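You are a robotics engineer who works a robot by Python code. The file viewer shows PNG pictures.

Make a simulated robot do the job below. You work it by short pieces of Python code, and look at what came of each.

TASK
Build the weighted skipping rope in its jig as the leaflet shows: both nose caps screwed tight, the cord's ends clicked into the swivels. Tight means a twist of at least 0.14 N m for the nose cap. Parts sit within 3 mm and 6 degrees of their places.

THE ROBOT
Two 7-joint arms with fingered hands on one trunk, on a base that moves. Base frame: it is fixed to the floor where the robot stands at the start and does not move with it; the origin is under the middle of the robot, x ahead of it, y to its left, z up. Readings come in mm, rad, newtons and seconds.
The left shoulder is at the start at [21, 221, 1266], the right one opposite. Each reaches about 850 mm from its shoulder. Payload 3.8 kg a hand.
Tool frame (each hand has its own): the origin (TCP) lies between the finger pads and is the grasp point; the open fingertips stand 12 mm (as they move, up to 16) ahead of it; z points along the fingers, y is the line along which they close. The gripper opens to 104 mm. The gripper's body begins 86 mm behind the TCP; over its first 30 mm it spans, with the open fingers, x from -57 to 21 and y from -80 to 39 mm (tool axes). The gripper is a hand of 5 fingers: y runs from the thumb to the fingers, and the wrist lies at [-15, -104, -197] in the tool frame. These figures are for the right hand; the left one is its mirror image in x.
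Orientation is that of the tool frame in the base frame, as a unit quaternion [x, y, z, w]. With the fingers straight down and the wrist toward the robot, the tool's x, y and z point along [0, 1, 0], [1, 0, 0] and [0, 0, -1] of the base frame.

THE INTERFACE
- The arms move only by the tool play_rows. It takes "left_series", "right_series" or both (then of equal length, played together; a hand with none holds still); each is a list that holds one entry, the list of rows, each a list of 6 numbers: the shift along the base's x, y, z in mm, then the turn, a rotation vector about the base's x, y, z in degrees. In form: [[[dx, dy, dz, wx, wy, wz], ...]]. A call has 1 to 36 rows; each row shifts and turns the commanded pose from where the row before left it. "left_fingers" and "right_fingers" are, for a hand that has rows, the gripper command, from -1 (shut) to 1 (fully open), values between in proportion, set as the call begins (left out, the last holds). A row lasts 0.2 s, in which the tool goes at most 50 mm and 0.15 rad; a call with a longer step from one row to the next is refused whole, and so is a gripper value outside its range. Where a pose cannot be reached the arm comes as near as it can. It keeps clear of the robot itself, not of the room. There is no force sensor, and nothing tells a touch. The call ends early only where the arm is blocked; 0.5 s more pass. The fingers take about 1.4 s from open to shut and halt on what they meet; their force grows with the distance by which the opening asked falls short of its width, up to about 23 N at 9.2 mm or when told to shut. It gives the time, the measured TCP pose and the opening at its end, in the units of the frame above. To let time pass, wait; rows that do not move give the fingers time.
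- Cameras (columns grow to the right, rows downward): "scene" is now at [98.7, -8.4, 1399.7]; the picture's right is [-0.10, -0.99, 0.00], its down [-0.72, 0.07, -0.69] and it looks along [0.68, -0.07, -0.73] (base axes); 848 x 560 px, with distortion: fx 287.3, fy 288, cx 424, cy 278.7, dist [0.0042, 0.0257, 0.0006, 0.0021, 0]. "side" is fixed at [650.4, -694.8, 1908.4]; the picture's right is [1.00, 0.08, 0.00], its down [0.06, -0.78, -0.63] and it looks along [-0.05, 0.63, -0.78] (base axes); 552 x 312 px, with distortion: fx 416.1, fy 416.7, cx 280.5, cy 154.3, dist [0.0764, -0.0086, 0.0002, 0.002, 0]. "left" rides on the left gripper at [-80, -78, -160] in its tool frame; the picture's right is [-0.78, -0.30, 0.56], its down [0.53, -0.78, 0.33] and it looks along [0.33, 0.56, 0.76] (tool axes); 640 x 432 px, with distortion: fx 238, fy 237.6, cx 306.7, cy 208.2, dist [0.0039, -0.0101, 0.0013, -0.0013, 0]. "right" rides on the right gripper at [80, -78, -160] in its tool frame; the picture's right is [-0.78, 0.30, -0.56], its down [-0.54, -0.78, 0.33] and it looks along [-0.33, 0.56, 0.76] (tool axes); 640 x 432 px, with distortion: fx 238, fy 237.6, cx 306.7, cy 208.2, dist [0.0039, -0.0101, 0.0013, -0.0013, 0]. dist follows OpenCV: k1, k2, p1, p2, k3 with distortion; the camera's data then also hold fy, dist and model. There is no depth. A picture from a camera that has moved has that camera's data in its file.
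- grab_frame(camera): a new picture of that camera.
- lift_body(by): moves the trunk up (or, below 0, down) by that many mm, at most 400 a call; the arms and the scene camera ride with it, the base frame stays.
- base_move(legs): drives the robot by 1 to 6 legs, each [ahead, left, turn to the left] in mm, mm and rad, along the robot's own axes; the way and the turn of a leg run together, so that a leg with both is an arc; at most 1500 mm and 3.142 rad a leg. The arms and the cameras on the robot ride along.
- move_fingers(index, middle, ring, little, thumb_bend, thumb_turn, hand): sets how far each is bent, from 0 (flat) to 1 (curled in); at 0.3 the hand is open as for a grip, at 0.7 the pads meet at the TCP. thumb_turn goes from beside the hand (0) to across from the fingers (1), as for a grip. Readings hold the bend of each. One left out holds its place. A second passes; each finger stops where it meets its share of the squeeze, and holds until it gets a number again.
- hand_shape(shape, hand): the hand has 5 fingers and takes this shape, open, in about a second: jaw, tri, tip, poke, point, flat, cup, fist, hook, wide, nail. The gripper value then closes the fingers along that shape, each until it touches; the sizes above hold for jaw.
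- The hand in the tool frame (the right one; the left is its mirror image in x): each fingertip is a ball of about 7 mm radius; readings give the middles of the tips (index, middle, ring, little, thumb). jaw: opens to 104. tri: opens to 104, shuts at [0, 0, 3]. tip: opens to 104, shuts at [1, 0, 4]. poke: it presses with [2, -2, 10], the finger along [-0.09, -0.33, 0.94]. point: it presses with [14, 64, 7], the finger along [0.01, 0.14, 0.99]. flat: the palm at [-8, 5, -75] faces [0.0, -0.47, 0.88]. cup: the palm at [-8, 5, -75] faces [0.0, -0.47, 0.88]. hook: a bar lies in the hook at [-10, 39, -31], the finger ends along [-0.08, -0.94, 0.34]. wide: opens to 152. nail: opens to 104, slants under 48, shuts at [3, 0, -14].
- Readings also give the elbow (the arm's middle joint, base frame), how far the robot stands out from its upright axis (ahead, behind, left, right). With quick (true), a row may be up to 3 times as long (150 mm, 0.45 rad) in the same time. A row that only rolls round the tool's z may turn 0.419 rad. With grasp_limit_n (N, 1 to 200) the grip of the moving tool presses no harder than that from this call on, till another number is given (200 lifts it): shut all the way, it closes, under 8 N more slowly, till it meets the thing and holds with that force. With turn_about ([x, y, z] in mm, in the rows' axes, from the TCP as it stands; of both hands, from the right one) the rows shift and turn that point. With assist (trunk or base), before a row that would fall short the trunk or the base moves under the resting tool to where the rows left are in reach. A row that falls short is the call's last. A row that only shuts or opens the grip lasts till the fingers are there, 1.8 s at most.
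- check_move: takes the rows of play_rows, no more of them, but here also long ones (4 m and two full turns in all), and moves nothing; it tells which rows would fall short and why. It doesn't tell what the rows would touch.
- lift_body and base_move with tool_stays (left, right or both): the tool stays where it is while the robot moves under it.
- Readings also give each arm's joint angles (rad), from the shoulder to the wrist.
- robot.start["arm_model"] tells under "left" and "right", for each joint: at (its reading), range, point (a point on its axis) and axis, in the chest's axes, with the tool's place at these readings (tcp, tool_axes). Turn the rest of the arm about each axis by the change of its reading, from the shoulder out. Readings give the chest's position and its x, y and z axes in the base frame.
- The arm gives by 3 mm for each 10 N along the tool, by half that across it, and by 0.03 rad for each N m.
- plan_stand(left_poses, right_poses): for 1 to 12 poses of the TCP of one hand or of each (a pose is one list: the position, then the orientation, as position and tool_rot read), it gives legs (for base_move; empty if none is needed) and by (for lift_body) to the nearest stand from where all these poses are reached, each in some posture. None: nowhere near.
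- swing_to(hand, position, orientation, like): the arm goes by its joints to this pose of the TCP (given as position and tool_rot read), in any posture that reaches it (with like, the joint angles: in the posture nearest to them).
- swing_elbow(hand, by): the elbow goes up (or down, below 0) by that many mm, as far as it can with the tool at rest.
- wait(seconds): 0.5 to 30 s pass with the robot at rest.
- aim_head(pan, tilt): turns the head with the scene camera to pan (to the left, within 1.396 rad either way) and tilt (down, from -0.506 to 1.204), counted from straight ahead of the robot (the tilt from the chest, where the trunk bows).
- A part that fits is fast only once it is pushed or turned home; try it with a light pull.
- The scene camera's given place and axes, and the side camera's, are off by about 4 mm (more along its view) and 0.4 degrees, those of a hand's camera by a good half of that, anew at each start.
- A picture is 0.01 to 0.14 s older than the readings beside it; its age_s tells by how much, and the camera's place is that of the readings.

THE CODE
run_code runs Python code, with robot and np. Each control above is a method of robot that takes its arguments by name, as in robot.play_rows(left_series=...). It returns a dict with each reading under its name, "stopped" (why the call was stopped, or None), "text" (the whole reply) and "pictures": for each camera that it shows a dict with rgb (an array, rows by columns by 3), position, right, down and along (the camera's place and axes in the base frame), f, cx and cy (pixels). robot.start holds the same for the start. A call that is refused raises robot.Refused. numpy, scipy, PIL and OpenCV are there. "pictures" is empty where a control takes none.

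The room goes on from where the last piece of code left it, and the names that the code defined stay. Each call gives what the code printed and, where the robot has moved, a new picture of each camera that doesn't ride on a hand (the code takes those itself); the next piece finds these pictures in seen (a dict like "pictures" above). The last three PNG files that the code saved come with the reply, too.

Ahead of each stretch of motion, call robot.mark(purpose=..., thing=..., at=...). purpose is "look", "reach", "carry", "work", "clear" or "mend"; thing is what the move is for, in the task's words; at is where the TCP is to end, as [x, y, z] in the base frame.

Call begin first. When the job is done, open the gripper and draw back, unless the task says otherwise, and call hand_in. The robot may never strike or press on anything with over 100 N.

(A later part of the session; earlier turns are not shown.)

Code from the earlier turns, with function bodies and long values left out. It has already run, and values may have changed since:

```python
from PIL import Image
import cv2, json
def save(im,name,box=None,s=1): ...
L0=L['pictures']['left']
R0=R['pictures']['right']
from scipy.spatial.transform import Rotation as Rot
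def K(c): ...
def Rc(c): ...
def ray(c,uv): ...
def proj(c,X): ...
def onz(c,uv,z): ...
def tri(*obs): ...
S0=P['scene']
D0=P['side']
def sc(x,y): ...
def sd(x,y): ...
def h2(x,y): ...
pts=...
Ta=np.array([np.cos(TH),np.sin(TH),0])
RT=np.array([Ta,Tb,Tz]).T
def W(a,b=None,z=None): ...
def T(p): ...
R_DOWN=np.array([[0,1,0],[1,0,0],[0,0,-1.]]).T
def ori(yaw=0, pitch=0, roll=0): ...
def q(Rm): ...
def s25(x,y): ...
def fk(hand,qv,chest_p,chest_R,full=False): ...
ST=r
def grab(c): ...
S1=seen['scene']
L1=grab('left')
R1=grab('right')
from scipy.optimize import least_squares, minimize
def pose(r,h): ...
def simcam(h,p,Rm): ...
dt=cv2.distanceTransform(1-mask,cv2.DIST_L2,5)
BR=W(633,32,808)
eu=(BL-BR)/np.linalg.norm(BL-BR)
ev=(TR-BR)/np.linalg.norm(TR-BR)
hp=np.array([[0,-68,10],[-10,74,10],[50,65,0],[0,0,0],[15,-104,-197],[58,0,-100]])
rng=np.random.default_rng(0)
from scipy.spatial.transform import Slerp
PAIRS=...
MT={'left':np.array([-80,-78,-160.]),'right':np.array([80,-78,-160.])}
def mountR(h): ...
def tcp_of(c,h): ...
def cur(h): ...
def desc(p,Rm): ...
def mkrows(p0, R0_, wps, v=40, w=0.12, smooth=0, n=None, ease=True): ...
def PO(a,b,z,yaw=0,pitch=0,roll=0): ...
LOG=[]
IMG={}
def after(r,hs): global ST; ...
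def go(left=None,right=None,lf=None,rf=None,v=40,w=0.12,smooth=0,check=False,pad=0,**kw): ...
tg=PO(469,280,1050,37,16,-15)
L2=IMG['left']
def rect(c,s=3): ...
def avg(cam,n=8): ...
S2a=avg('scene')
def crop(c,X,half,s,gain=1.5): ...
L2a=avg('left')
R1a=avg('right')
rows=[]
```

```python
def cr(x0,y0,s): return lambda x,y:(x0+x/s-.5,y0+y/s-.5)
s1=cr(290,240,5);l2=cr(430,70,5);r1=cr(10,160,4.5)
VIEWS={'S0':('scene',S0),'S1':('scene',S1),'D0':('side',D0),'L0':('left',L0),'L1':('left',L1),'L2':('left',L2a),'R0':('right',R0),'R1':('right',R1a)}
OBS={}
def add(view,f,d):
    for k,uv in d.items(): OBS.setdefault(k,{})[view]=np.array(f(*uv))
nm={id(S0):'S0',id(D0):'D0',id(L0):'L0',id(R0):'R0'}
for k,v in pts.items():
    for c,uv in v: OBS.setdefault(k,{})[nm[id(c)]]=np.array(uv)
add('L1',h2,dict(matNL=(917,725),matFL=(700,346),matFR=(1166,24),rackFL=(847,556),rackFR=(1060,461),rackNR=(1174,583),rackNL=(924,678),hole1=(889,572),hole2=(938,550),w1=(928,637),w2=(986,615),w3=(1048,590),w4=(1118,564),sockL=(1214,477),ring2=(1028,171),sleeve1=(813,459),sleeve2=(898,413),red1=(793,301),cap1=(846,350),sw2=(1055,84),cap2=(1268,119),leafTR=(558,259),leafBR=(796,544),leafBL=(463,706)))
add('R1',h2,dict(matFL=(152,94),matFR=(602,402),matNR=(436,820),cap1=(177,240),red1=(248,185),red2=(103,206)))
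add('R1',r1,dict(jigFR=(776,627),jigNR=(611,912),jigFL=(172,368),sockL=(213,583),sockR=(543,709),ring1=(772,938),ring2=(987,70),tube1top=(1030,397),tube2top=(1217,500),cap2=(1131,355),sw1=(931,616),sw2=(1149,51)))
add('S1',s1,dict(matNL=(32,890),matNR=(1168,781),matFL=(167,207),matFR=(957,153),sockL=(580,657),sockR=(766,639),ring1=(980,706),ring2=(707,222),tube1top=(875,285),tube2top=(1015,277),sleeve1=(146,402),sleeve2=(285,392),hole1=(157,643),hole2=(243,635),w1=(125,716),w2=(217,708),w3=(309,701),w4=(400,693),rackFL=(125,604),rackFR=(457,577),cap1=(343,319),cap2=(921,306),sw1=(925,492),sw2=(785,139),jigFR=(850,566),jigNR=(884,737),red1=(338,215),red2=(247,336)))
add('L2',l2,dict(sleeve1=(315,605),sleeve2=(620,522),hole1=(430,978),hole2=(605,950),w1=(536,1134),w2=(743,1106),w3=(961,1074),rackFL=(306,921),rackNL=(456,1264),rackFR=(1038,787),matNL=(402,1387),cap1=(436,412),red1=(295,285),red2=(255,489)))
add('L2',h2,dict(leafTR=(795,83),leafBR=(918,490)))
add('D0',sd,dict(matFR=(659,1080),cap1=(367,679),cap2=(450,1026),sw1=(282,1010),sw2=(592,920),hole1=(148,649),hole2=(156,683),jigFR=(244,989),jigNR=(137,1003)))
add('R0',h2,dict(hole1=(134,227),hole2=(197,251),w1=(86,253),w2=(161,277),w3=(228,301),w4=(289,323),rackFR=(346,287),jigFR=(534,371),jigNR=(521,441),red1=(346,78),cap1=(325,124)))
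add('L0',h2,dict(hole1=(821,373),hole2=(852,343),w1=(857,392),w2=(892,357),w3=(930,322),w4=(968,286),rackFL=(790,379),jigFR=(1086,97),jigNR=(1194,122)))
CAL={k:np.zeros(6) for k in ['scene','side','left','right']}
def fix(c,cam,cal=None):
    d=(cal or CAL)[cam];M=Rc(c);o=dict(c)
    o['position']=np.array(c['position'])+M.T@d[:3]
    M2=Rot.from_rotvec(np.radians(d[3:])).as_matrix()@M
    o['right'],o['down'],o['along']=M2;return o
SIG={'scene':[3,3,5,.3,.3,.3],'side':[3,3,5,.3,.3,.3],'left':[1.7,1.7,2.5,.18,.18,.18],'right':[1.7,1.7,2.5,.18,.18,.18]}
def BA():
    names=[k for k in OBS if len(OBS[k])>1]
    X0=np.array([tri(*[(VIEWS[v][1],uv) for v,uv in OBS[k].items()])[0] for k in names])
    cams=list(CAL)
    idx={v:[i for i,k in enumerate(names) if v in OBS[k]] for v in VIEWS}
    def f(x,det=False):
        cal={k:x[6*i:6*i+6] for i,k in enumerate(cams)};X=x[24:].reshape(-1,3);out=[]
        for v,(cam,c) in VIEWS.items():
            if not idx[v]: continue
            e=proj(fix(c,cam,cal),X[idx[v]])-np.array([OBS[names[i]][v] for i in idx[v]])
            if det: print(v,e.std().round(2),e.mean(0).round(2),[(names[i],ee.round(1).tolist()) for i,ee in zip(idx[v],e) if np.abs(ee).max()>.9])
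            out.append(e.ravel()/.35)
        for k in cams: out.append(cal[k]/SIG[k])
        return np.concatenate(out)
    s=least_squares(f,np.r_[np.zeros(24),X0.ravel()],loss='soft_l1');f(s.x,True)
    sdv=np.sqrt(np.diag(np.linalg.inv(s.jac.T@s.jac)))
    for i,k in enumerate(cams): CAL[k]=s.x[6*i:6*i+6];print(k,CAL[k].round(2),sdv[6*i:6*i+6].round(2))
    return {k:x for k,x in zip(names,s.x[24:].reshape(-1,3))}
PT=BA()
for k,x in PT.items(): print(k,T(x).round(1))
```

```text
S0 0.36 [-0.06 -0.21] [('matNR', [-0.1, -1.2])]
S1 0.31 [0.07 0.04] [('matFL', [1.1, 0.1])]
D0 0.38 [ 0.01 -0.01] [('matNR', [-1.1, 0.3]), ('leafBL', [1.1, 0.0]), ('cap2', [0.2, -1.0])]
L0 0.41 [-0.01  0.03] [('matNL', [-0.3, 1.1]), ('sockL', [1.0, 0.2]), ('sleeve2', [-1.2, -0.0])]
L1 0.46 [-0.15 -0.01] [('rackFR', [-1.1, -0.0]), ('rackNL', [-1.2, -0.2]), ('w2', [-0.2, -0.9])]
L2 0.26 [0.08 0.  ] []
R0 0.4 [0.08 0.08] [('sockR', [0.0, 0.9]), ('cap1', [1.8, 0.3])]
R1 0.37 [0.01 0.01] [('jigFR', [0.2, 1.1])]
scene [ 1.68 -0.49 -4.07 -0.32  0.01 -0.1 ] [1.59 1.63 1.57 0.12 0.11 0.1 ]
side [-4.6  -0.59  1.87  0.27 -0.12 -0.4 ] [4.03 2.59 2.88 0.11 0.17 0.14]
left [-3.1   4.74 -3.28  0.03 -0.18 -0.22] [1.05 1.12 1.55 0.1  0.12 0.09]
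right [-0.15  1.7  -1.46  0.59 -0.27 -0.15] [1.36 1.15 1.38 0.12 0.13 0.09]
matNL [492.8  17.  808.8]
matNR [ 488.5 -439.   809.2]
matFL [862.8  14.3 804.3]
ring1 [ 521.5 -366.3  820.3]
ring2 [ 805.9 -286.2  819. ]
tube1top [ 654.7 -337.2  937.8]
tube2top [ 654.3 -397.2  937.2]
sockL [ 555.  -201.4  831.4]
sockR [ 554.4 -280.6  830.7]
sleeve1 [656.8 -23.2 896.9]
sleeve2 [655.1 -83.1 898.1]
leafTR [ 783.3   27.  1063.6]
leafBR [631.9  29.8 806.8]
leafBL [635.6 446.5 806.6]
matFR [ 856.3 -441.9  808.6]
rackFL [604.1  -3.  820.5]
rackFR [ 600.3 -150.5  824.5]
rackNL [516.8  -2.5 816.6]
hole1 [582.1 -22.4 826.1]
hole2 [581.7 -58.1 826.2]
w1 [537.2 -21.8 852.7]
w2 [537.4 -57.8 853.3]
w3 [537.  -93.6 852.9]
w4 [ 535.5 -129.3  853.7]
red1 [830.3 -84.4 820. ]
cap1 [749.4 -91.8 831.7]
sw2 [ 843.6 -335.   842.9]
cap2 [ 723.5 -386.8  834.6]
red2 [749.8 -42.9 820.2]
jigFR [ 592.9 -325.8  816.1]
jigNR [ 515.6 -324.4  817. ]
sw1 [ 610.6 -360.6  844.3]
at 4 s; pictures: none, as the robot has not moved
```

```python
from scipy import ndimage as ndi
from scipy.interpolate import splprep,splev
def V(n): return fix(VIEWS[n][1],VIEWS[n][0])
def purple(c):
    a=c['rgb'].astype(float);s=a.sum(2)+30
    return np.clip((np.minimum(a[...,0],a[...,2])+.5*a[...,2]-1.5*a[...,1])/s,0,1)
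tr=[(1050,292,811),(960,332,811),(880,362,820),(830,388,830),(780,397,835),(735,380,830),(722,330,820),(770,255,812),(850,212,812),(905,218,820),(950,265,840),(958,320,865),(930,365,890),(870,415,900),(840,480,880),(845,510,860),(900,518,835),(1060,460,815),(1200,400,825),(1250,350,835),(1267,260,845),(1245,175,840),(1208,128,830),(1170,107,820),(1060,120,812),(950,165,811),(900,220,811),(888,290,811),(880,350,815),(850,378,825),(825,400,835),(850,413,835),(930,422,825),(1000,427,815),(1060,415,812),(1080,385,812),(1070,340,815),(1040,295,818),(1026,250,818),(1035,200,815),(1070,155,811),(1120,125,811),(1180,118,815),(1208,135,815),(1195,175,811),(1120,212,811),(1030,255,811),(970,288,811)]
cL=V('L1')
# search the height along each ray for best purple response in the other views
PM={n:ndi.gaussian_filter(purple(VIEWS[n][1]),.7) for n in VIEWS}
zs=np.arange(806,935,1.)
tck,_=splprep(np.array(tr)[:,:2].T,s=0);uu=np.linspace(0,1,260);px=np.array(splev(uu,tck)).T/2-.5
# snap to ridge in L1
for it in range(3):
    tg_=np.gradient(px,axis=0);nr=np.c_[-tg_[:,1],tg_[:,0]];nr/=np.linalg.norm(nr,axis=1)[:,None]
    o=np.linspace(-2.5,2.5,11);val=np.array([ndi.map_coordinates(PM['L1'],(px+nr*k)[:,::-1].T,order=1) for k in o])**2+1e-9
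    px=px+nr*ndi.gaussian_filter1d((val*o[:,None]).sum(0)/val.sum(0),1.2)[:,None]
cost=np.zeros((len(px),len(zs)));XX=np.array([[onz(cL,p,z) for z in (806,934)] for p in px])
XX=XX[:,:1]+(XX[:,1:]-XX[:,:1])*((zs-806)/128)[None,:,None]
for n in VIEWS:
    if n=='L1': continue
    uv=proj(V(n),XX.reshape(-1,3));m=PM[n]/np.percentile(PM[n][PM[n]>.02],70)
    cost-=np.clip(ndi.map_coordinates(m,uv[:,::-1].T,order=1),0,1).reshape(cost.shape)
Dm=0.04*(zs[:,None]-zs[None])**2*.3;acc=cost[0].copy();bp=[]
for i in range(1,len(px)):
    t=acc[None]+Dm;bp.append(t.argmin(1));acc=t.min(1)+cost[i]
j=acc.argmin();js=[j]
for b in bp[::-1]: j=b[j];js.append(j)
js=js[::-1];CORD=T(ndi.gaussian_filter1d(XX[np.arange(len(px)),js],1,axis=0,mode='nearest'))
print('len',np.linalg.norm(np.diff(CORD,axis=0),axis=1).sum())
import matplotlib;matplotlib.use('Agg');import matplotlib.pyplot as plt
def plan_plot(C):
    fig,ax=plt.subplots(figsize=(13,11));s=ax.scatter(-C[:,1],C[:,0],c=C[:,2],cmap='jet',s=25);plt.colorbar(s)
    for i in range(0,len(C),5): ax.text(-C[i,1]+2,C[i,0]+2,'%d'%C[i,2],fontsize=8)
    for k,x in PT.items():
        if k[:4]=='leaf': continue
        x=T(x);rad={'sle':17,'rin':16,'cap':15,'tub':20,'soc':27,'red':7,'sw1':7,'sw2':7}.get(k[:3],3)
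        ax.add_patch(plt.Circle((-x[1],x[0]),rad,fill=False));ax.text(-x[1],x[0],k)
    ax.set_aspect('equal');ax.grid();plt.tight_layout();plt.savefig('p.png',dpi=100);plt.close()
plan_plot(CORD)
def overlay(c,curves,box,s,name=None,gain=1.4,cols=None):
    x0,y0,x1,y1=box
    M=np.array([[1/s,0,x0-.5+.5/s],[0,1/s,y0-.5+.5/s]])
    a=cv2.warpAffine(c['rgb'].astype(np.float32),M,(int((x1-x0)*s),int((y1-y0)*s)),flags=cv2.INTER_CUBIC|cv2.WARP_INVERSE_MAP)
    a=np.ascontiguousarray(np.clip(a*gain,0,255).astype(np.uint8))
    for i,cu in enumerate(curves):
        uv=(np.atleast_2d(proj(c,cu))+.5-[x0,y0])*s-.5
        for p in uv:
            if np.abs(p).max()<5000: cv2.circle(a,(int(round(p[0])),int(round(p[1]))),1,(cols[i] if cols else (0,255,0)),-1)
    if name: Image.fromarray(a).save(name)
    return a
overlay(V('R0'),[W(CORD)],(40,0,340,200),4,'r.png');overlay(V('D0'),[W(CORD)],(270,130,410,280),7,'d.png');
```

```text
len 2491.682294083715
Traceback (most recent call last):
  File "code14", line 32, in <module>
    import matplotlib;matplotlib.use('Agg');import matplotlib.pyplot as plt
    ^^^^^^^^^^^^^^^^^
ModuleNotFoundError: No module named 'matplotlib'
at 4 s; pictures: none, as the robot has not moved
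```

```python
def plan_plot(C,extra=[]):
    s=2.6;im=np.full((int(440*s),int(520*s),3),255,np.uint8)
    f=lambda a,b:(int((40-b)*s),int((920-a)*s))
    for a in range(500,920,50): cv2.line(im,f(a,40),f(a,-480),(220,220,220));cv2.putText(im,str(a),f(a,38),0,.45,(0,0,0))
    for b in range(-450,40,50): cv2.line(im,f(480,b),f(920,b),(220,220,220));cv2.putText(im,str(b),f(485,b),0,.45,(0,0,0))
    for i in np.argsort(C[:,2]):
        col=cv2.applyColorMap(np.uint8([[np.clip((C[i,2]-808)*2.5,0,255)]]),cv2.COLORMAP_JET)[0,0][::-1].tolist()
        if i+1<len(C): cv2.line(im,f(*C[i,:2]),f(*C[i+1,:2]),col,7)
    for i in range(0,len(C),4): cv2.putText(im,'%d'%(C[i,2]-808),f(C[i,0]+3,C[i,1]-3),0,.42,(0,0,0))
    for k,x in PT.items():
        if k[:4]=='leaf': continue
        x=T(x);rad={'sle':17,'rin':16,'cap':15,'tub':20,'soc':27,'red':7,'sw1':7,'sw2':7}.get(k[:3],3)
        cv2.circle(im,f(x[0],x[1]),int(rad*s),(200,0,0),1);cv2.putText(im,k,f(x[0],x[1]),0,.45,(200,0,0))
    Image.fromarray(im).save('p.png')
def overlay(c,curves,box,s,name=None,gain=1.4,cols=None):
    x0,y0,x1,y1=box
    M=np.array([[1/s,0,x0-.5+.5/s],[0,1/s,y0-.5+.5/s]])
    a=cv2.warpAffine(c['rgb'].astype(np.float32),M,(int((x1-x0)*s),int((y1-y0)*s)),flags=cv2.INTER_CUBIC|cv2.WARP_INVERSE_MAP)
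    a=np.ascontiguousarray(np.clip(a*gain,0,255).astype(np.uint8))
    for i,cu in enumerate(curves):
        uv=(np.atleast_2d(proj(c,cu))+.5-[x0,y0])*s-.5
        for p in uv:
            if np.abs(p).max()<5000: cv2.circle(a,(int(round(p[0])),int(round(p[1]))),1,(cols[i] if cols else (0,255,0)),-1)
    if name: Image.fromarray(a).save(name)
    return a
plan_plot(CORD)
overlay(V('R0'),[W(CORD)],(40,0,340,200),4,'r.png');overlay(V('D0'),[W(CORD)],(270,130,410,280),7,'d.png');
```

```text
at 4 s; pictures: p.png, r.png, d.png
```

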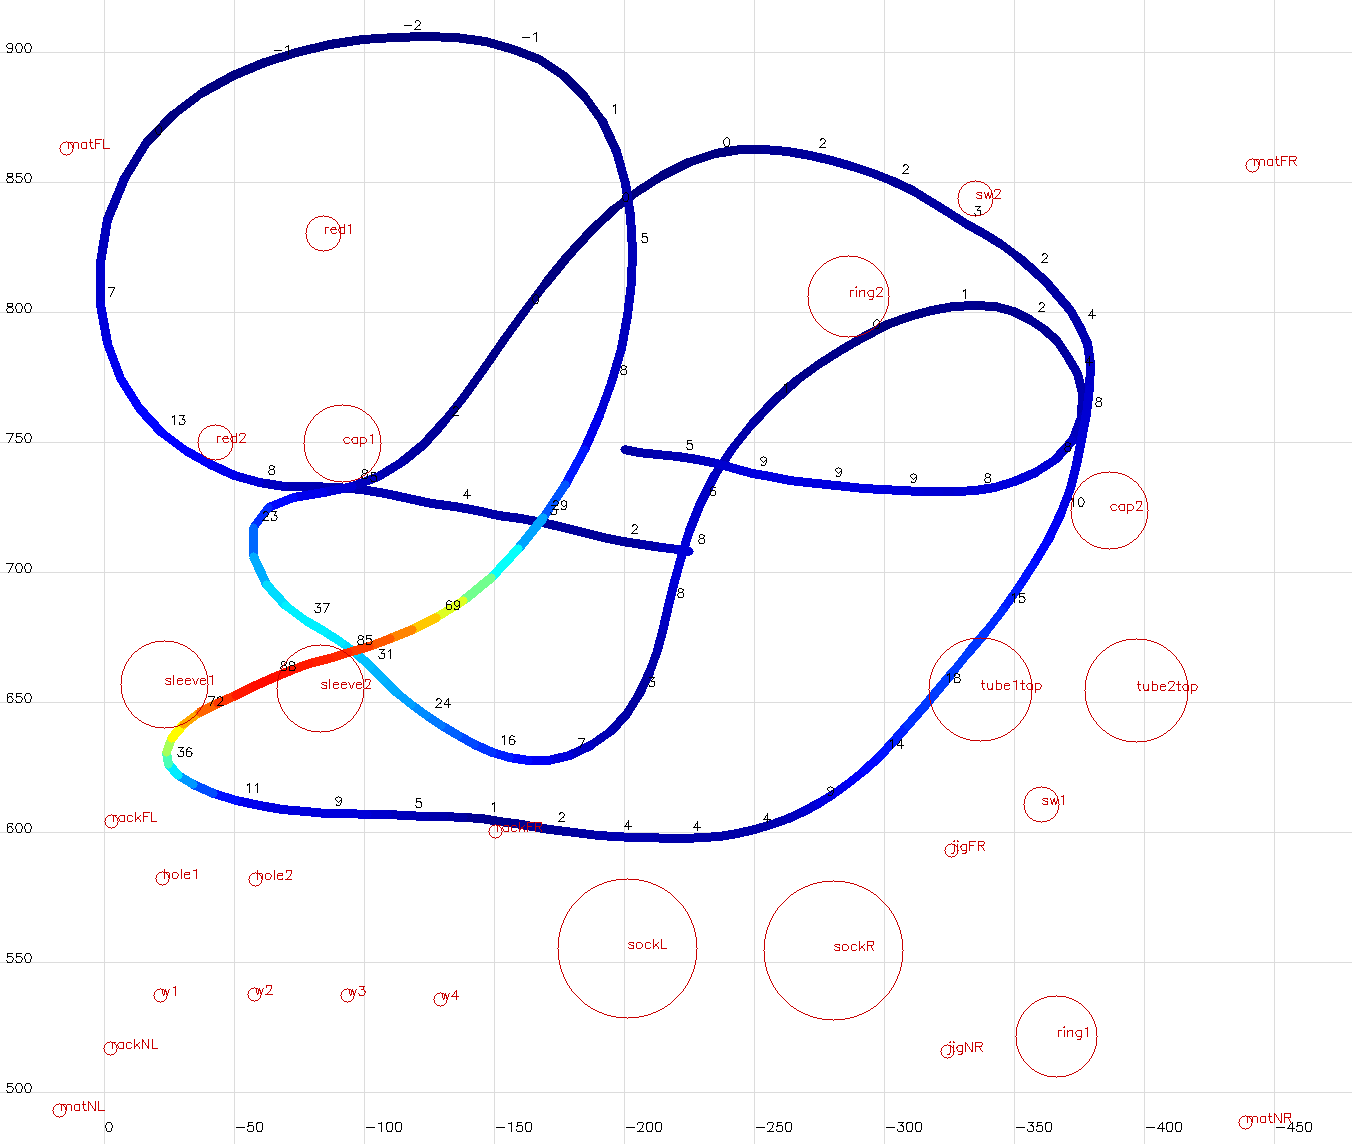

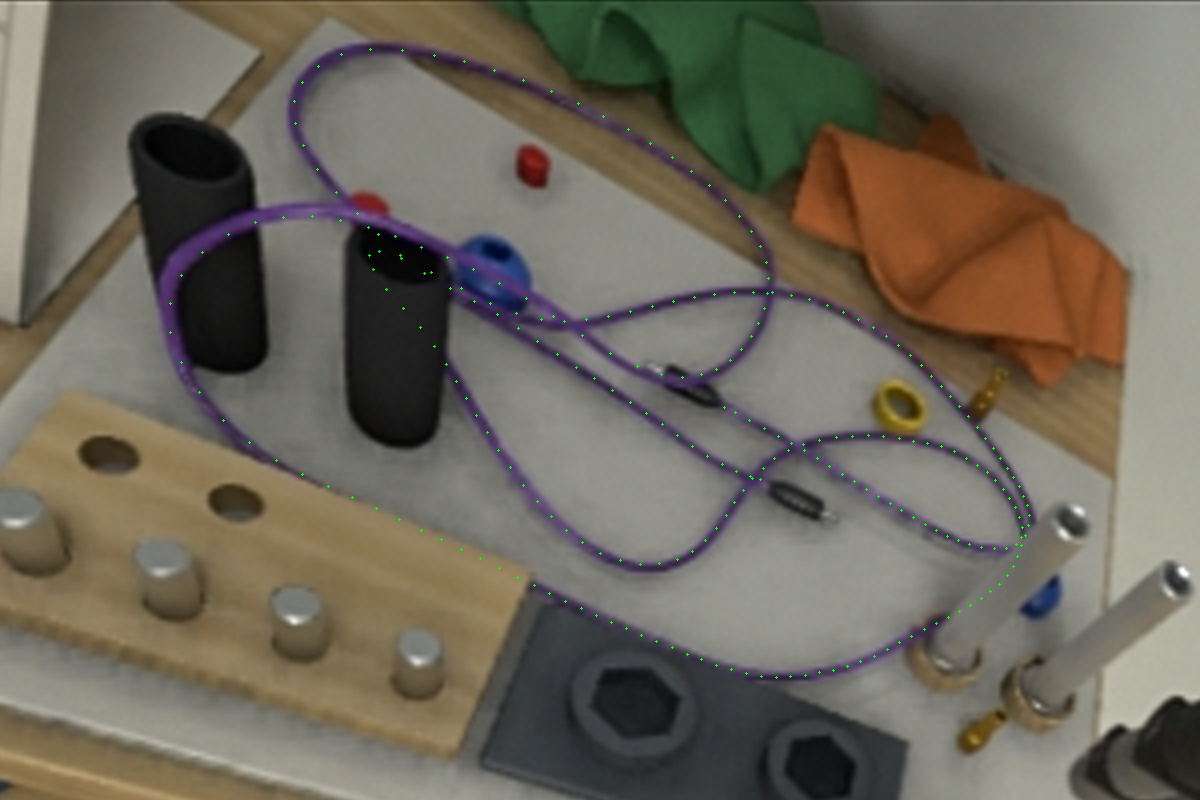

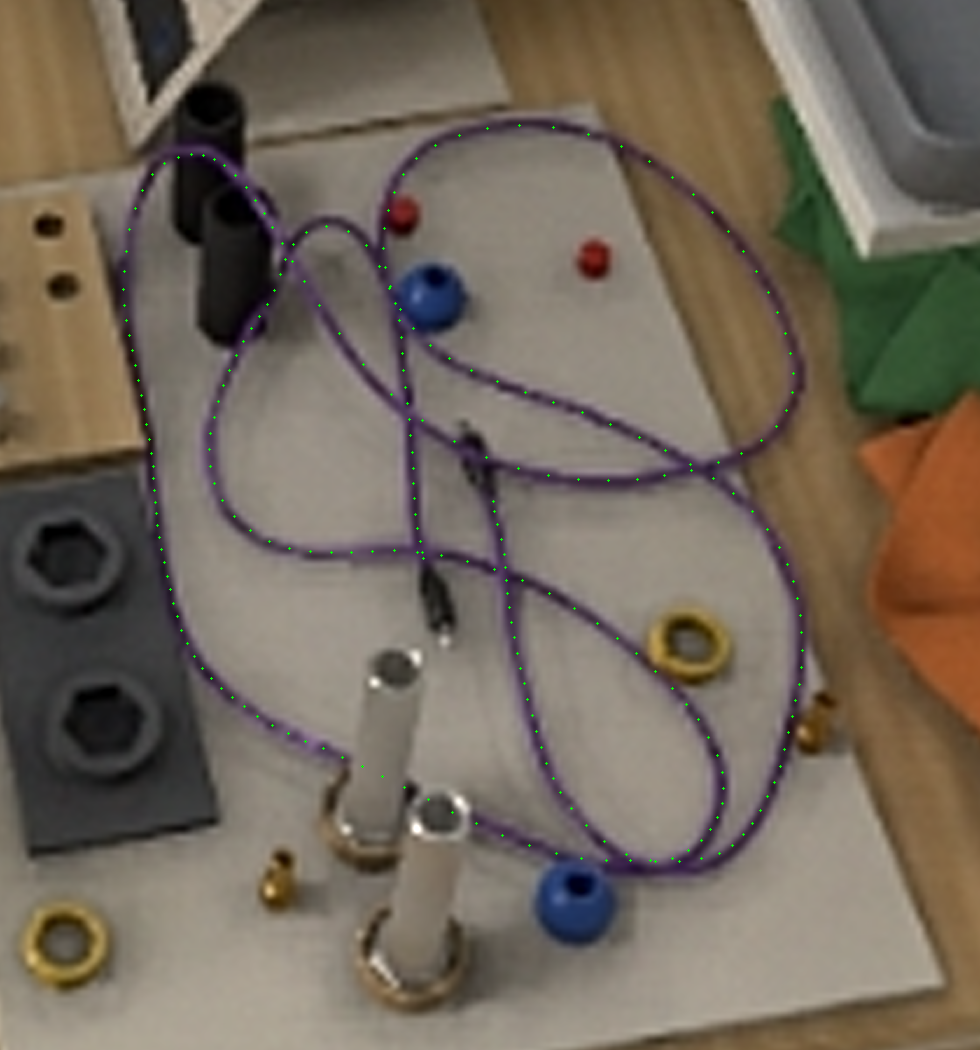

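```python
robot.mark(purpose='reach',thing='first handle core',at=W(654,-397,925).tolist())
r=robot.hand_shape(shape='tri',hand='right');print(r['text'])
def simc(h,p,Rm):
    c=dict(L1 if h=='left' else R1); c['position']=p+Rm@MT[h]; c['right'],c['down'],c['along']=mountR(h)@Rm.T; return fix(c,h)
G=W(np.array([[555,b,z] for b in (-190,-295) for z in (815,900,990)]))
best=[]
for i in range(30000):
    x=[rng.uniform(600,720),rng.uniform(-90,40),rng.uniform(940,1050),rng.uniform(-70,-20),rng.uniform(0,30),rng.uniform(-25,25)]
    p=W(x[:3]);Rm=ori(*x[3:]);H=T(hp@Rm.T+p)
    if H[:,2].min()<925 or H[:,1].min()<-110 or H[:,0].max()>745: continue
    c=simc('left',p,Rm)
    if T(c['position'])[1]<-20: continue
    uv=proj(c,G)
    if uv[:,0].min()<15 or uv[:,0].max()>625 or uv[:,1].min()<15 or uv[:,1].max()>420: continue
    if dt[uv[:,1].astype(int),uv[:,0].astype(int)].min()<10: continue
    res=np.linalg.norm(proj(c,G+Ta)-uv,axis=1)
    best.append((res.mean().round(2),np.round(x),T(c['position']).round()))
best.sort(key=lambda t:-t[0])
for b in best[:10]: print(b)
print(sorted(best,key=lambda t:abs(t[1][4])+abs(t[1][5]))[:5])
save(grab('right'),'r.png',s=2)
```

```text
time: 4.7
left_position: [495.6, 287.0, 1061.2]
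left_tool_rot: [0.493, 0.866, 0.037, 0.075]
left_opening: 103.6
left_shape: jaw
left_bend: [0.3, 0.3, 0.3, 0.3, 0.3, 0.97]
left_fingertips: [[-6.5, 57.8, 3.1], [11.3, 58.3, 3.7], [27.7, 59.7, 0.0], [43.1, 56.7, -20.0], [0.0, -58.5, 2.7]]
left_joint angles: [-0.258, 0.682, 0.499, 2.51, 0.641, -1.529, 0.55]
left_elbow: [102.5, 254.1, 1050.5]
right_position: [715.2, -173.5, 1053.6]
right_tool_rot: [0.606, 0.796, 0.0, 0.0]
right_opening: 102.0
right_shape: tri
right_bend: [0.31, 0.3, 0.93, 0.93, 0.3, 0.97]
right_fingertips: [[8.7, 57.9, 3.2], [-9.6, 58.2, 4.5], [-24.9, -7.0, -51.9], [-36.2, -8.3, -56.5], [0.3, -59.2, 2.6]]
right_joint angles: [1.314, 1.019, -1.306, 2.175, 0.866, -1.393, 1.155]
right_elbow: [533.6, -530.5, 1221.4]
trunk travel left (down, up): [-338.0, 118.0]
robot x, y, heading: [226.2, -144.4, 0.268]
stands out: [540.0, 330.0, 492.0, 523.0]
chest position: [208.3, -150.5, 1267.8]
chest axes: [[0.9632, 0.266, -0.0383], [-0.2661, 0.9639, 0.0], [0.0369, 0.0102, 0.9993]]
head pan, tilt: [-0.101, 0.777]
(np.float64(1.72), array([654., -37., 980., -29.,  29.,  -7.]), array([ 492.,  -11., 1090.]))
(np.float64(1.67), array([654., -45., 981., -33.,  28.,  -6.]), array([ 493.,  -11., 1091.]))
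(np.float64(1.62), array([640., -38., 967., -23.,  28., -14.]), array([ 482.,   -9., 1083.]))
(np.float64(1.6), array([ 666.,  -58., 1023.,  -26.,   29.,  -16.]), array([ 512.,  -12., 1138.]))
(np.float64(1.59), array([650., -57., 966., -25.,  28., -19.]), array([ 500.,   -7., 1084.]))
(np.float64(1.59), array([ 657.,  -35., 1033.,  -33.,   27.,   -2.]), array([ 496.,  -12., 1144.]))
(np.float64(1.58), array([662., -45., 994., -32.,  20.,  -8.]), array([ 519.,  -18., 1129.]))
(np.float64(1.58), array([ 657.,  -54., 1014.,  -36.,   30.,   -5.]), array([ 495.,  -12., 1119.]))
(np.float64(1.58), array([ 660.,  -47., 1032.,  -46.,   26.,    8.]), array([ 493.,  -14., 1132.]))
(np.float64(1.57), array([646., -51., 973., -33.,  29.,  -9.]), array([ 487.,   -9., 1082.]))
[(np.float64(0.81), array([ 637.,  -16., 1025.,  -70.,    0.,   -0.]), array([ 538.,   36., 1188.])), (np.float64(0.82), array([ 607.,  -22., 1037.,  -57.,    1.,   -0.]), array([ 497.,    9., 1198.])), (np.float64(0.94), array([ 637.,  -37., 1045.,  -56.,    1.,    1.]), array([ 523.,  -12., 1204.])), (np.float64(0.79), array([ 601.,   -1., 1030.,  -58.,    0.,   -2.]), array([ 497.,   32., 1195.])), (np.float64(0.75), array([ 601.,    2., 1022.,  -65.,    1.,   -1.]), array([ 500.,   48., 1185.]))]
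at 5 s; pictures: scene, side, r.png
```

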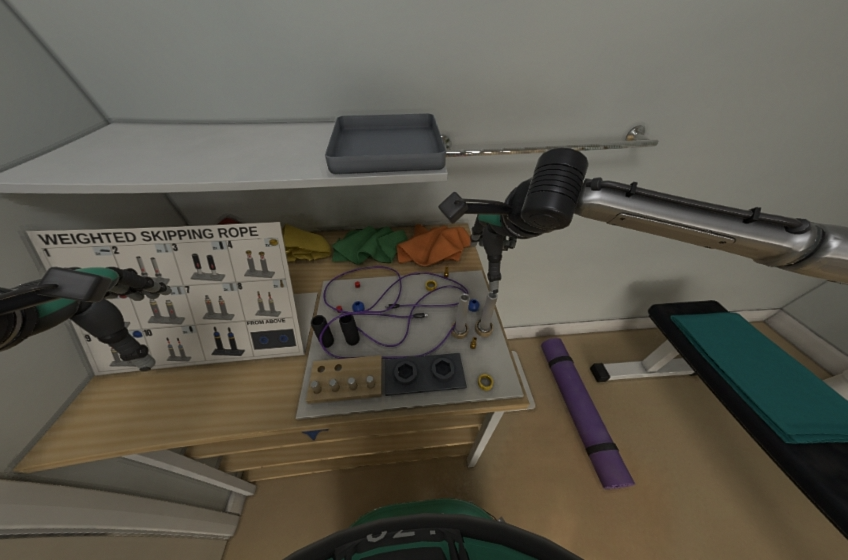

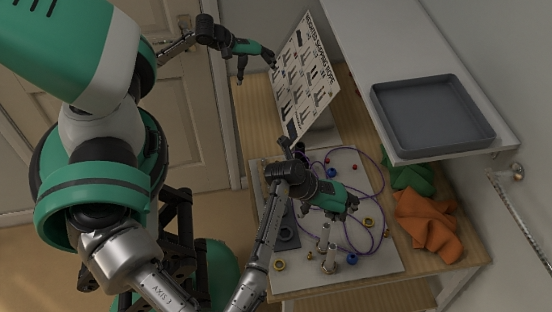

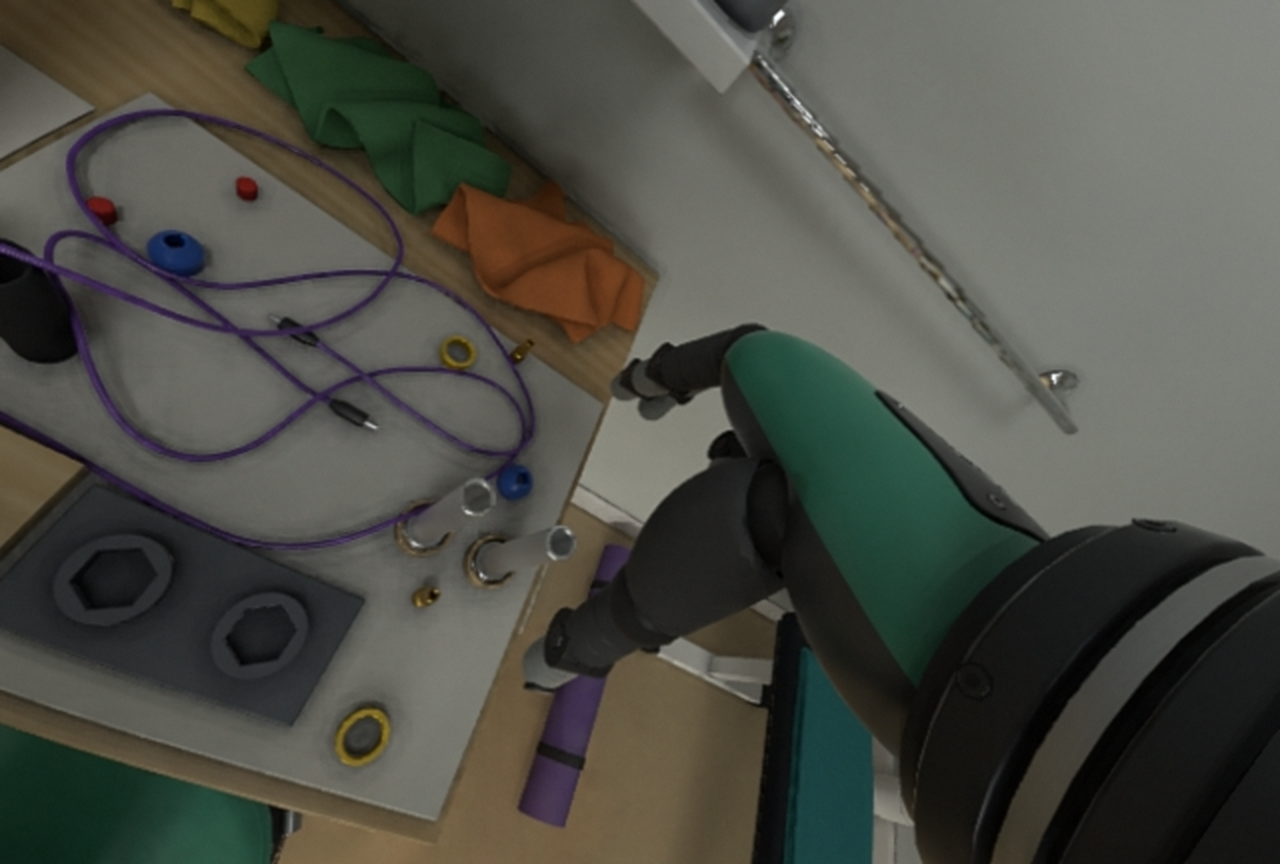

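```python
def ok(**kw):
    a={};st={}
    for h in ('left','right'):
        if kw.get(h) is not None: a[h+'_series']=[mkrows(*cur(h),kw[h],kw.get('v',40),kw.get('w',.12),kw.get('smooth',0))]
    good=True
    for k in a:
        t=robot.check_move(**{k:a[k]})['text']
        if 'every row is in reach' not in t: print(t);good=False
    return good
def op(mm): return float(np.clip(mm/104*2-1,-1,1))
tl=[PO(655,-30,1005,-40,22,0)];tr_=[PO(654,-397,975,25)]
if ok(left=tl,right=tr_):
    r=robot.hand_shape(shape='tri',hand='left');print(r['left_fingertips'])
    r=go(left=tl,right=tr_,rf=op(46),lf=op(56))
    print(r['right_fingertips'],r['left_fingertips'],r['chest position'])
    L3=avg('left');R3=avg('right');S3=avg('scene')
    save(np.clip(L3['rgb']*1.3,0,255),'l.png',s=2);save(np.clip(R3['rgb']*1.3,0,255),'r.png',s=2)
```

```text
[[-8.9, 58.3, 3.0], [9.8, 59.2, 4.1], [24.7, -7.2, -52.1], [36.4, -9.0, -56.7], [0.0, -58.5, 2.7]]
left 1 cam-tcp [ 656.   -31.2 1004.4  -40.    22.     0.1] read [ 655.2  -29.  1005.9  -40.    22.     0.3] open 55.1 q [0.105, 0.752, -0.131, 2.105, 1.052, -0.922, -0.257] elbow [ 243.  218. 1055.]
right 2 cam-tcp [ 654.9 -398.8  975.4   24.9    0.2    0.1] read [ 654.5 -398.7  976.2   24.9    0.2    0.1] open 46.0 q [1.175, 1.176, -1.36, 2.028, 1.028, -0.887, 0.532] elbow [ 326. -679. 1211.]
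[[9.0, 31.2, 5.1], [-9.6, 30.5, 3.4], [-25.3, -6.9, -54.8], [-36.7, -8.2, -61.9], [0.2, -30.9, 3.3]] [[-8.8, 35.4, 4.3], [8.9, 35.2, 2.5], [24.7, -7.0, -55.3], [36.8, -7.5, -62.0], [0.2, -36.2, 3.0]] [208.7, -150.6, 1267.8]
noise 3.7589991801254934
noise 1.3504055342612034
noise 1.0993651715137114
at 8 s; pictures: scene, side, l.png, r.png
```

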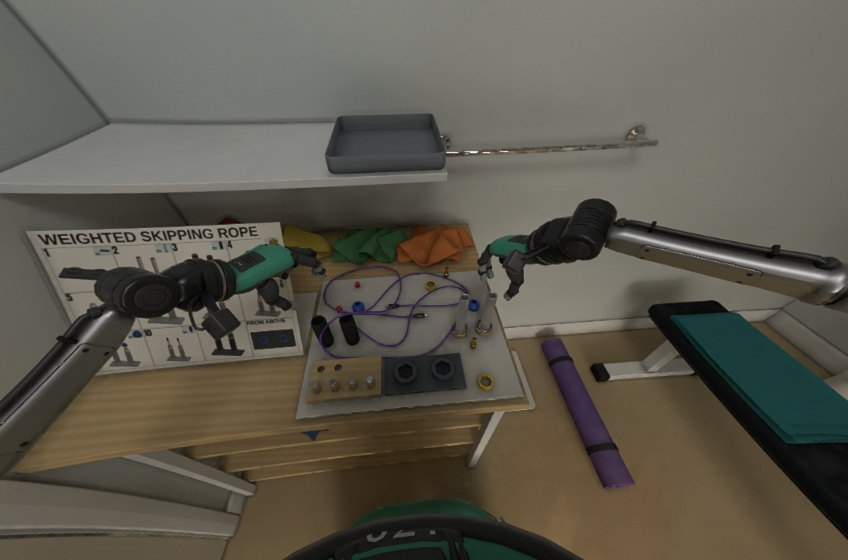

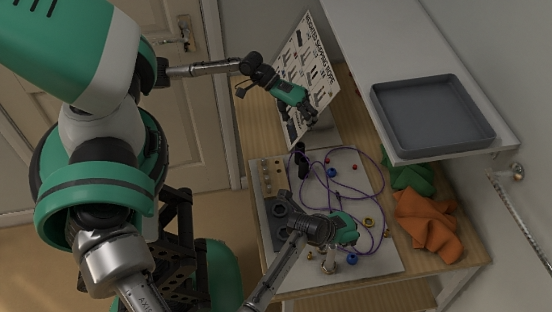

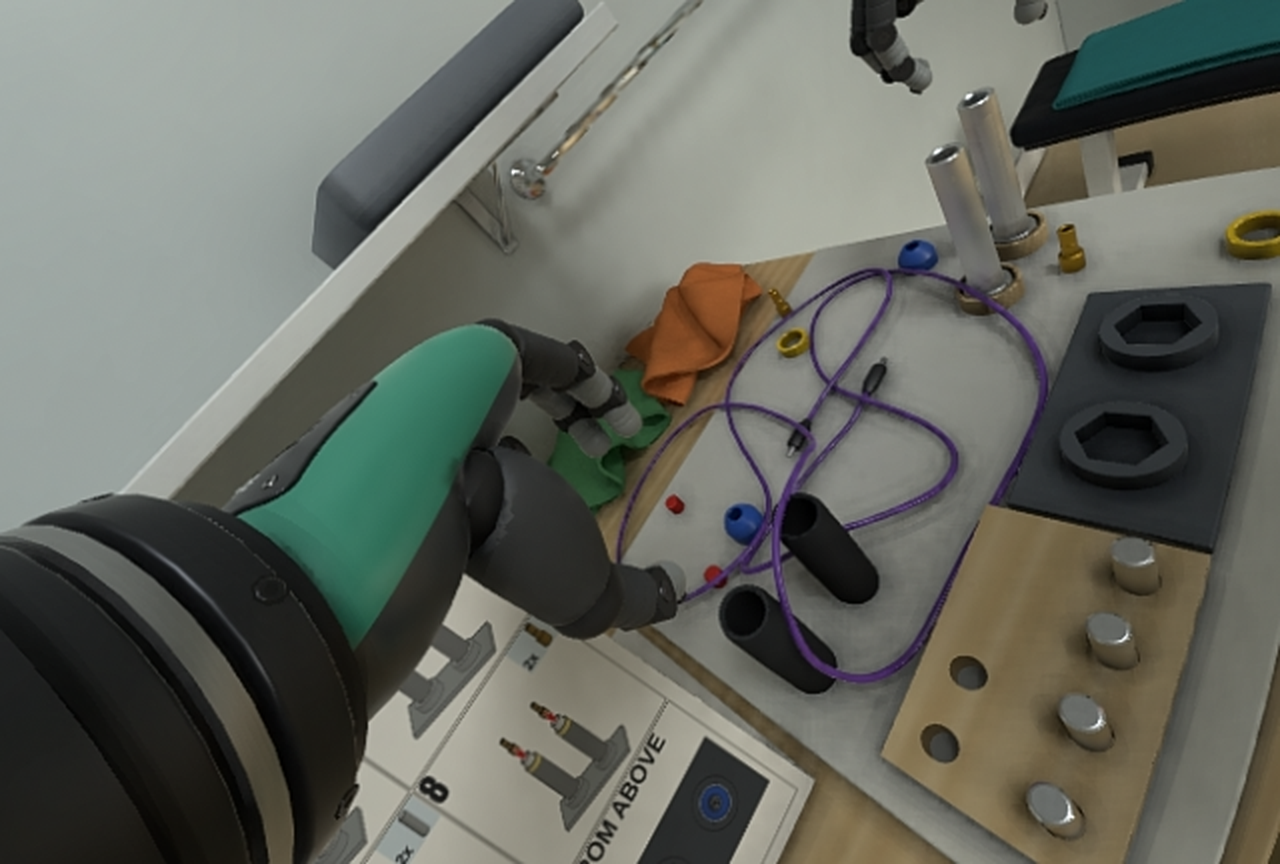

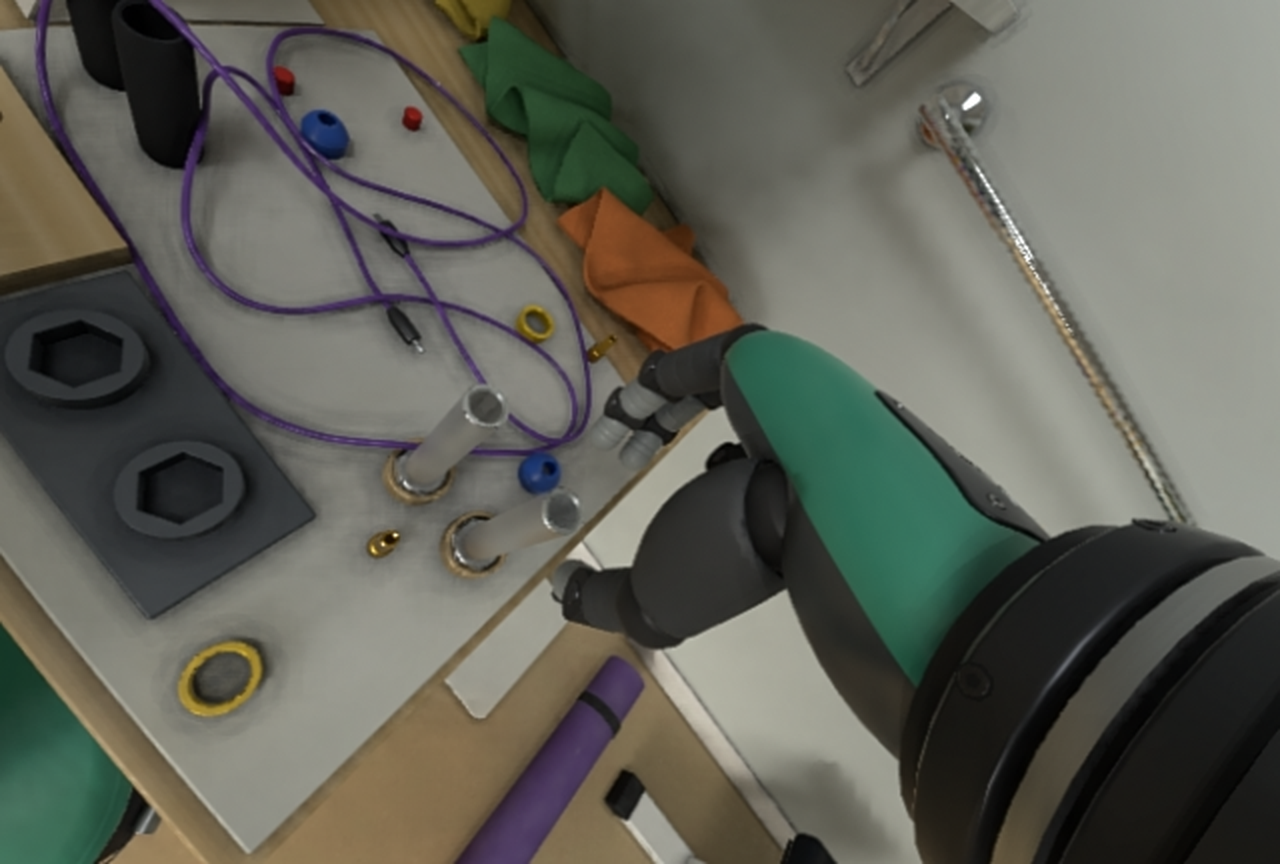

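```python
VIEWS['L3']=('left',L3);VIEWS['R3']=('right',R3);VIEWS['S3']=('scene',S3)
add('L3',h2,dict(tube1top=(945,153),tube2top=(977,97),sockL=(1123,437),sockR=(1159,324),hole1=(940,743),hole2=(969,672),w1=(1047,803),w2=(1081,713),w3=(1110,629),w4=(1133,551),sleeve1=(745,611),rackFL=(882,757),rackFR=(992,504),jigFR=(1088,293),jigNR=(1271,283),sw1=(1067,227),ring2=(792,340),cap1=(735,515)))
add('R3',h2,dict(tube1top=(486,406),tube2top=(562,512),sockL=(76,354),sockR=(180,488),jigFR=(315,516),jigNR=(151,616),ring1=(221,678),matNR=(249,852),matFL=(370,29),cap1=(327,120),cap2=(548,469),ring2=(536,323),rackFR=(127,247)))
for k in OBS:
    if 'S1' in OBS[k]: pass
PT=BA()
for k,x in PT.items(): print(k,T(x).round(1))
ims=[np.hstack([crop(V(n),W(654.5,b,822),h_,450/2/h_,1.6) for n,h_ in (('R3',24),('L3',24),('R1',24))]) for b in (-337,-397)]
save(np.vstack(ims),'c.png')
```

```text
S0 0.36 [-0.01 -0.17] [('matNR', [-0.1, -1.1])]
S1 0.34 [0.05 0.04] [('matFL', [1.2, 0.2]), ('jigNR', [-0.4, -1.0])]
D0 0.34 [ 0.   -0.01] []
L0 0.46 [0.02 0.08] [('matNL', [-0.1, 1.1]), ('sockL', [1.2, 0.1]), ('sleeve2', [-1.1, 0.1]), ('jigFR', [-1.2, -0.0])]
L1 0.59 [-0.4  -0.03] [('matFL', [1.3, -0.1]), ('sleeve1', [-1.0, 0.4]), ('sleeve2', [-1.2, 0.8]), ('rackFR', [-1.4, -0.1]), ('rackNL', [-1.7, -0.2]), ('w1', [-1.2, -0.8]), ('cap1', [-1.1, 0.3])]
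L2 0.42 [ 0.32 -0.1 ] [('matNL', [0.9, -0.2]), ('sleeve1', [1.0, -0.5]), ('sleeve2', [1.1, -0.1])]
R0 0.43 [0.04 0.17] [('matFL', [-0.9, -0.5]), ('sockL', [0.9, 0.3]), ('sockR', [0.1, 1.2]), ('cap1', [1.4, 0.4])]
R1 0.47 [ 0.12 -0.15] [('matNR', [0.4, -1.0]), ('matFL', [-1.1, -0.2]), ('ring1', [0.6, -1.0]), ('matFR', [0.3, 0.9])]
L3 0.51 [0.11 0.01] [('rackFR', [-1.3, 0.2]), ('w1', [1.2, 0.4]), ('w4', [1.4, 0.1]), ('jigFR', [1.5, 0.0])]
R3 0.61 [-0.23  0.12] [('matFL', [1.0, 2.1]), ('jigNR', [-1.2, 0.3])]
scene [ 0.82 -4.91 -3.44 -0.3   0.09  0.17] [1.26 1.56 0.83 0.12 0.09 0.07]
side [-1.26 -2.47  1.98  0.26 -0.08 -0.08] [2.63 3.03 2.28 0.13 0.12 0.11]
left [-4.67  2.84 -3.63  0.13 -0.04  0.06] [0.86 0.74 0.5  0.07 0.08 0.06]
right [-0.31 -2.77 -2.7   0.47 -0.52  0.18] [0.7  0.91 0.73 0.09 0.09 0.07]
matNL [495.   16.8 811.3]
matNR [ 493.5 -439.3  811.2]
matFL [862.2  14.8 808.7]
ring1 [ 525.9 -366.4  822.6]
ring2 [ 809.7 -284.7  821.7]
tube1top [ 658.5 -335.6  941.1]
tube2top [ 658.1 -395.9  940.7]
sockL [ 558.3 -201.2  834. ]
sockR [ 558.1 -280.3  833.6]
sleeve1 [658.8 -22.5 899.5]
sleeve2 [657.5 -82.1 900.6]
leafTR [ 785.4   29.  1065.7]
leafBR [633.9  30.5 808.9]
leafBL [635.1 445.8 809.5]
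matFR [ 860.6 -439.9  811.4]
rackFL [606.3  -2.2 821.7]
rackFR [ 603.4 -149.9  827.1]
rackNL [519.1  -2.2 817.6]
hole1 [584.7 -21.8 827.9]
hole2 [584.3 -57.7 828.3]
w1 [540.4 -21.5 854.5]
w2 [539.9 -57.2 855.5]
w3 [539.5 -93.1 855.4]
w4 [ 538.8 -129.   856.5]
red1 [833.5 -82.6 821.7]
cap1 [752.4 -90.  833.5]
sw2 [ 847.4 -333.2  845.7]
cap2 [ 727.8 -386.2  836.1]
red2 [752.7 -41.4 821.5]
jigFR [ 597.7 -325.2  818.6]
jigNR [ 519.9 -324.1  819.6]
sw1 [ 614.2 -359.7  848.4]
at 8 s; pictures: c.png
```

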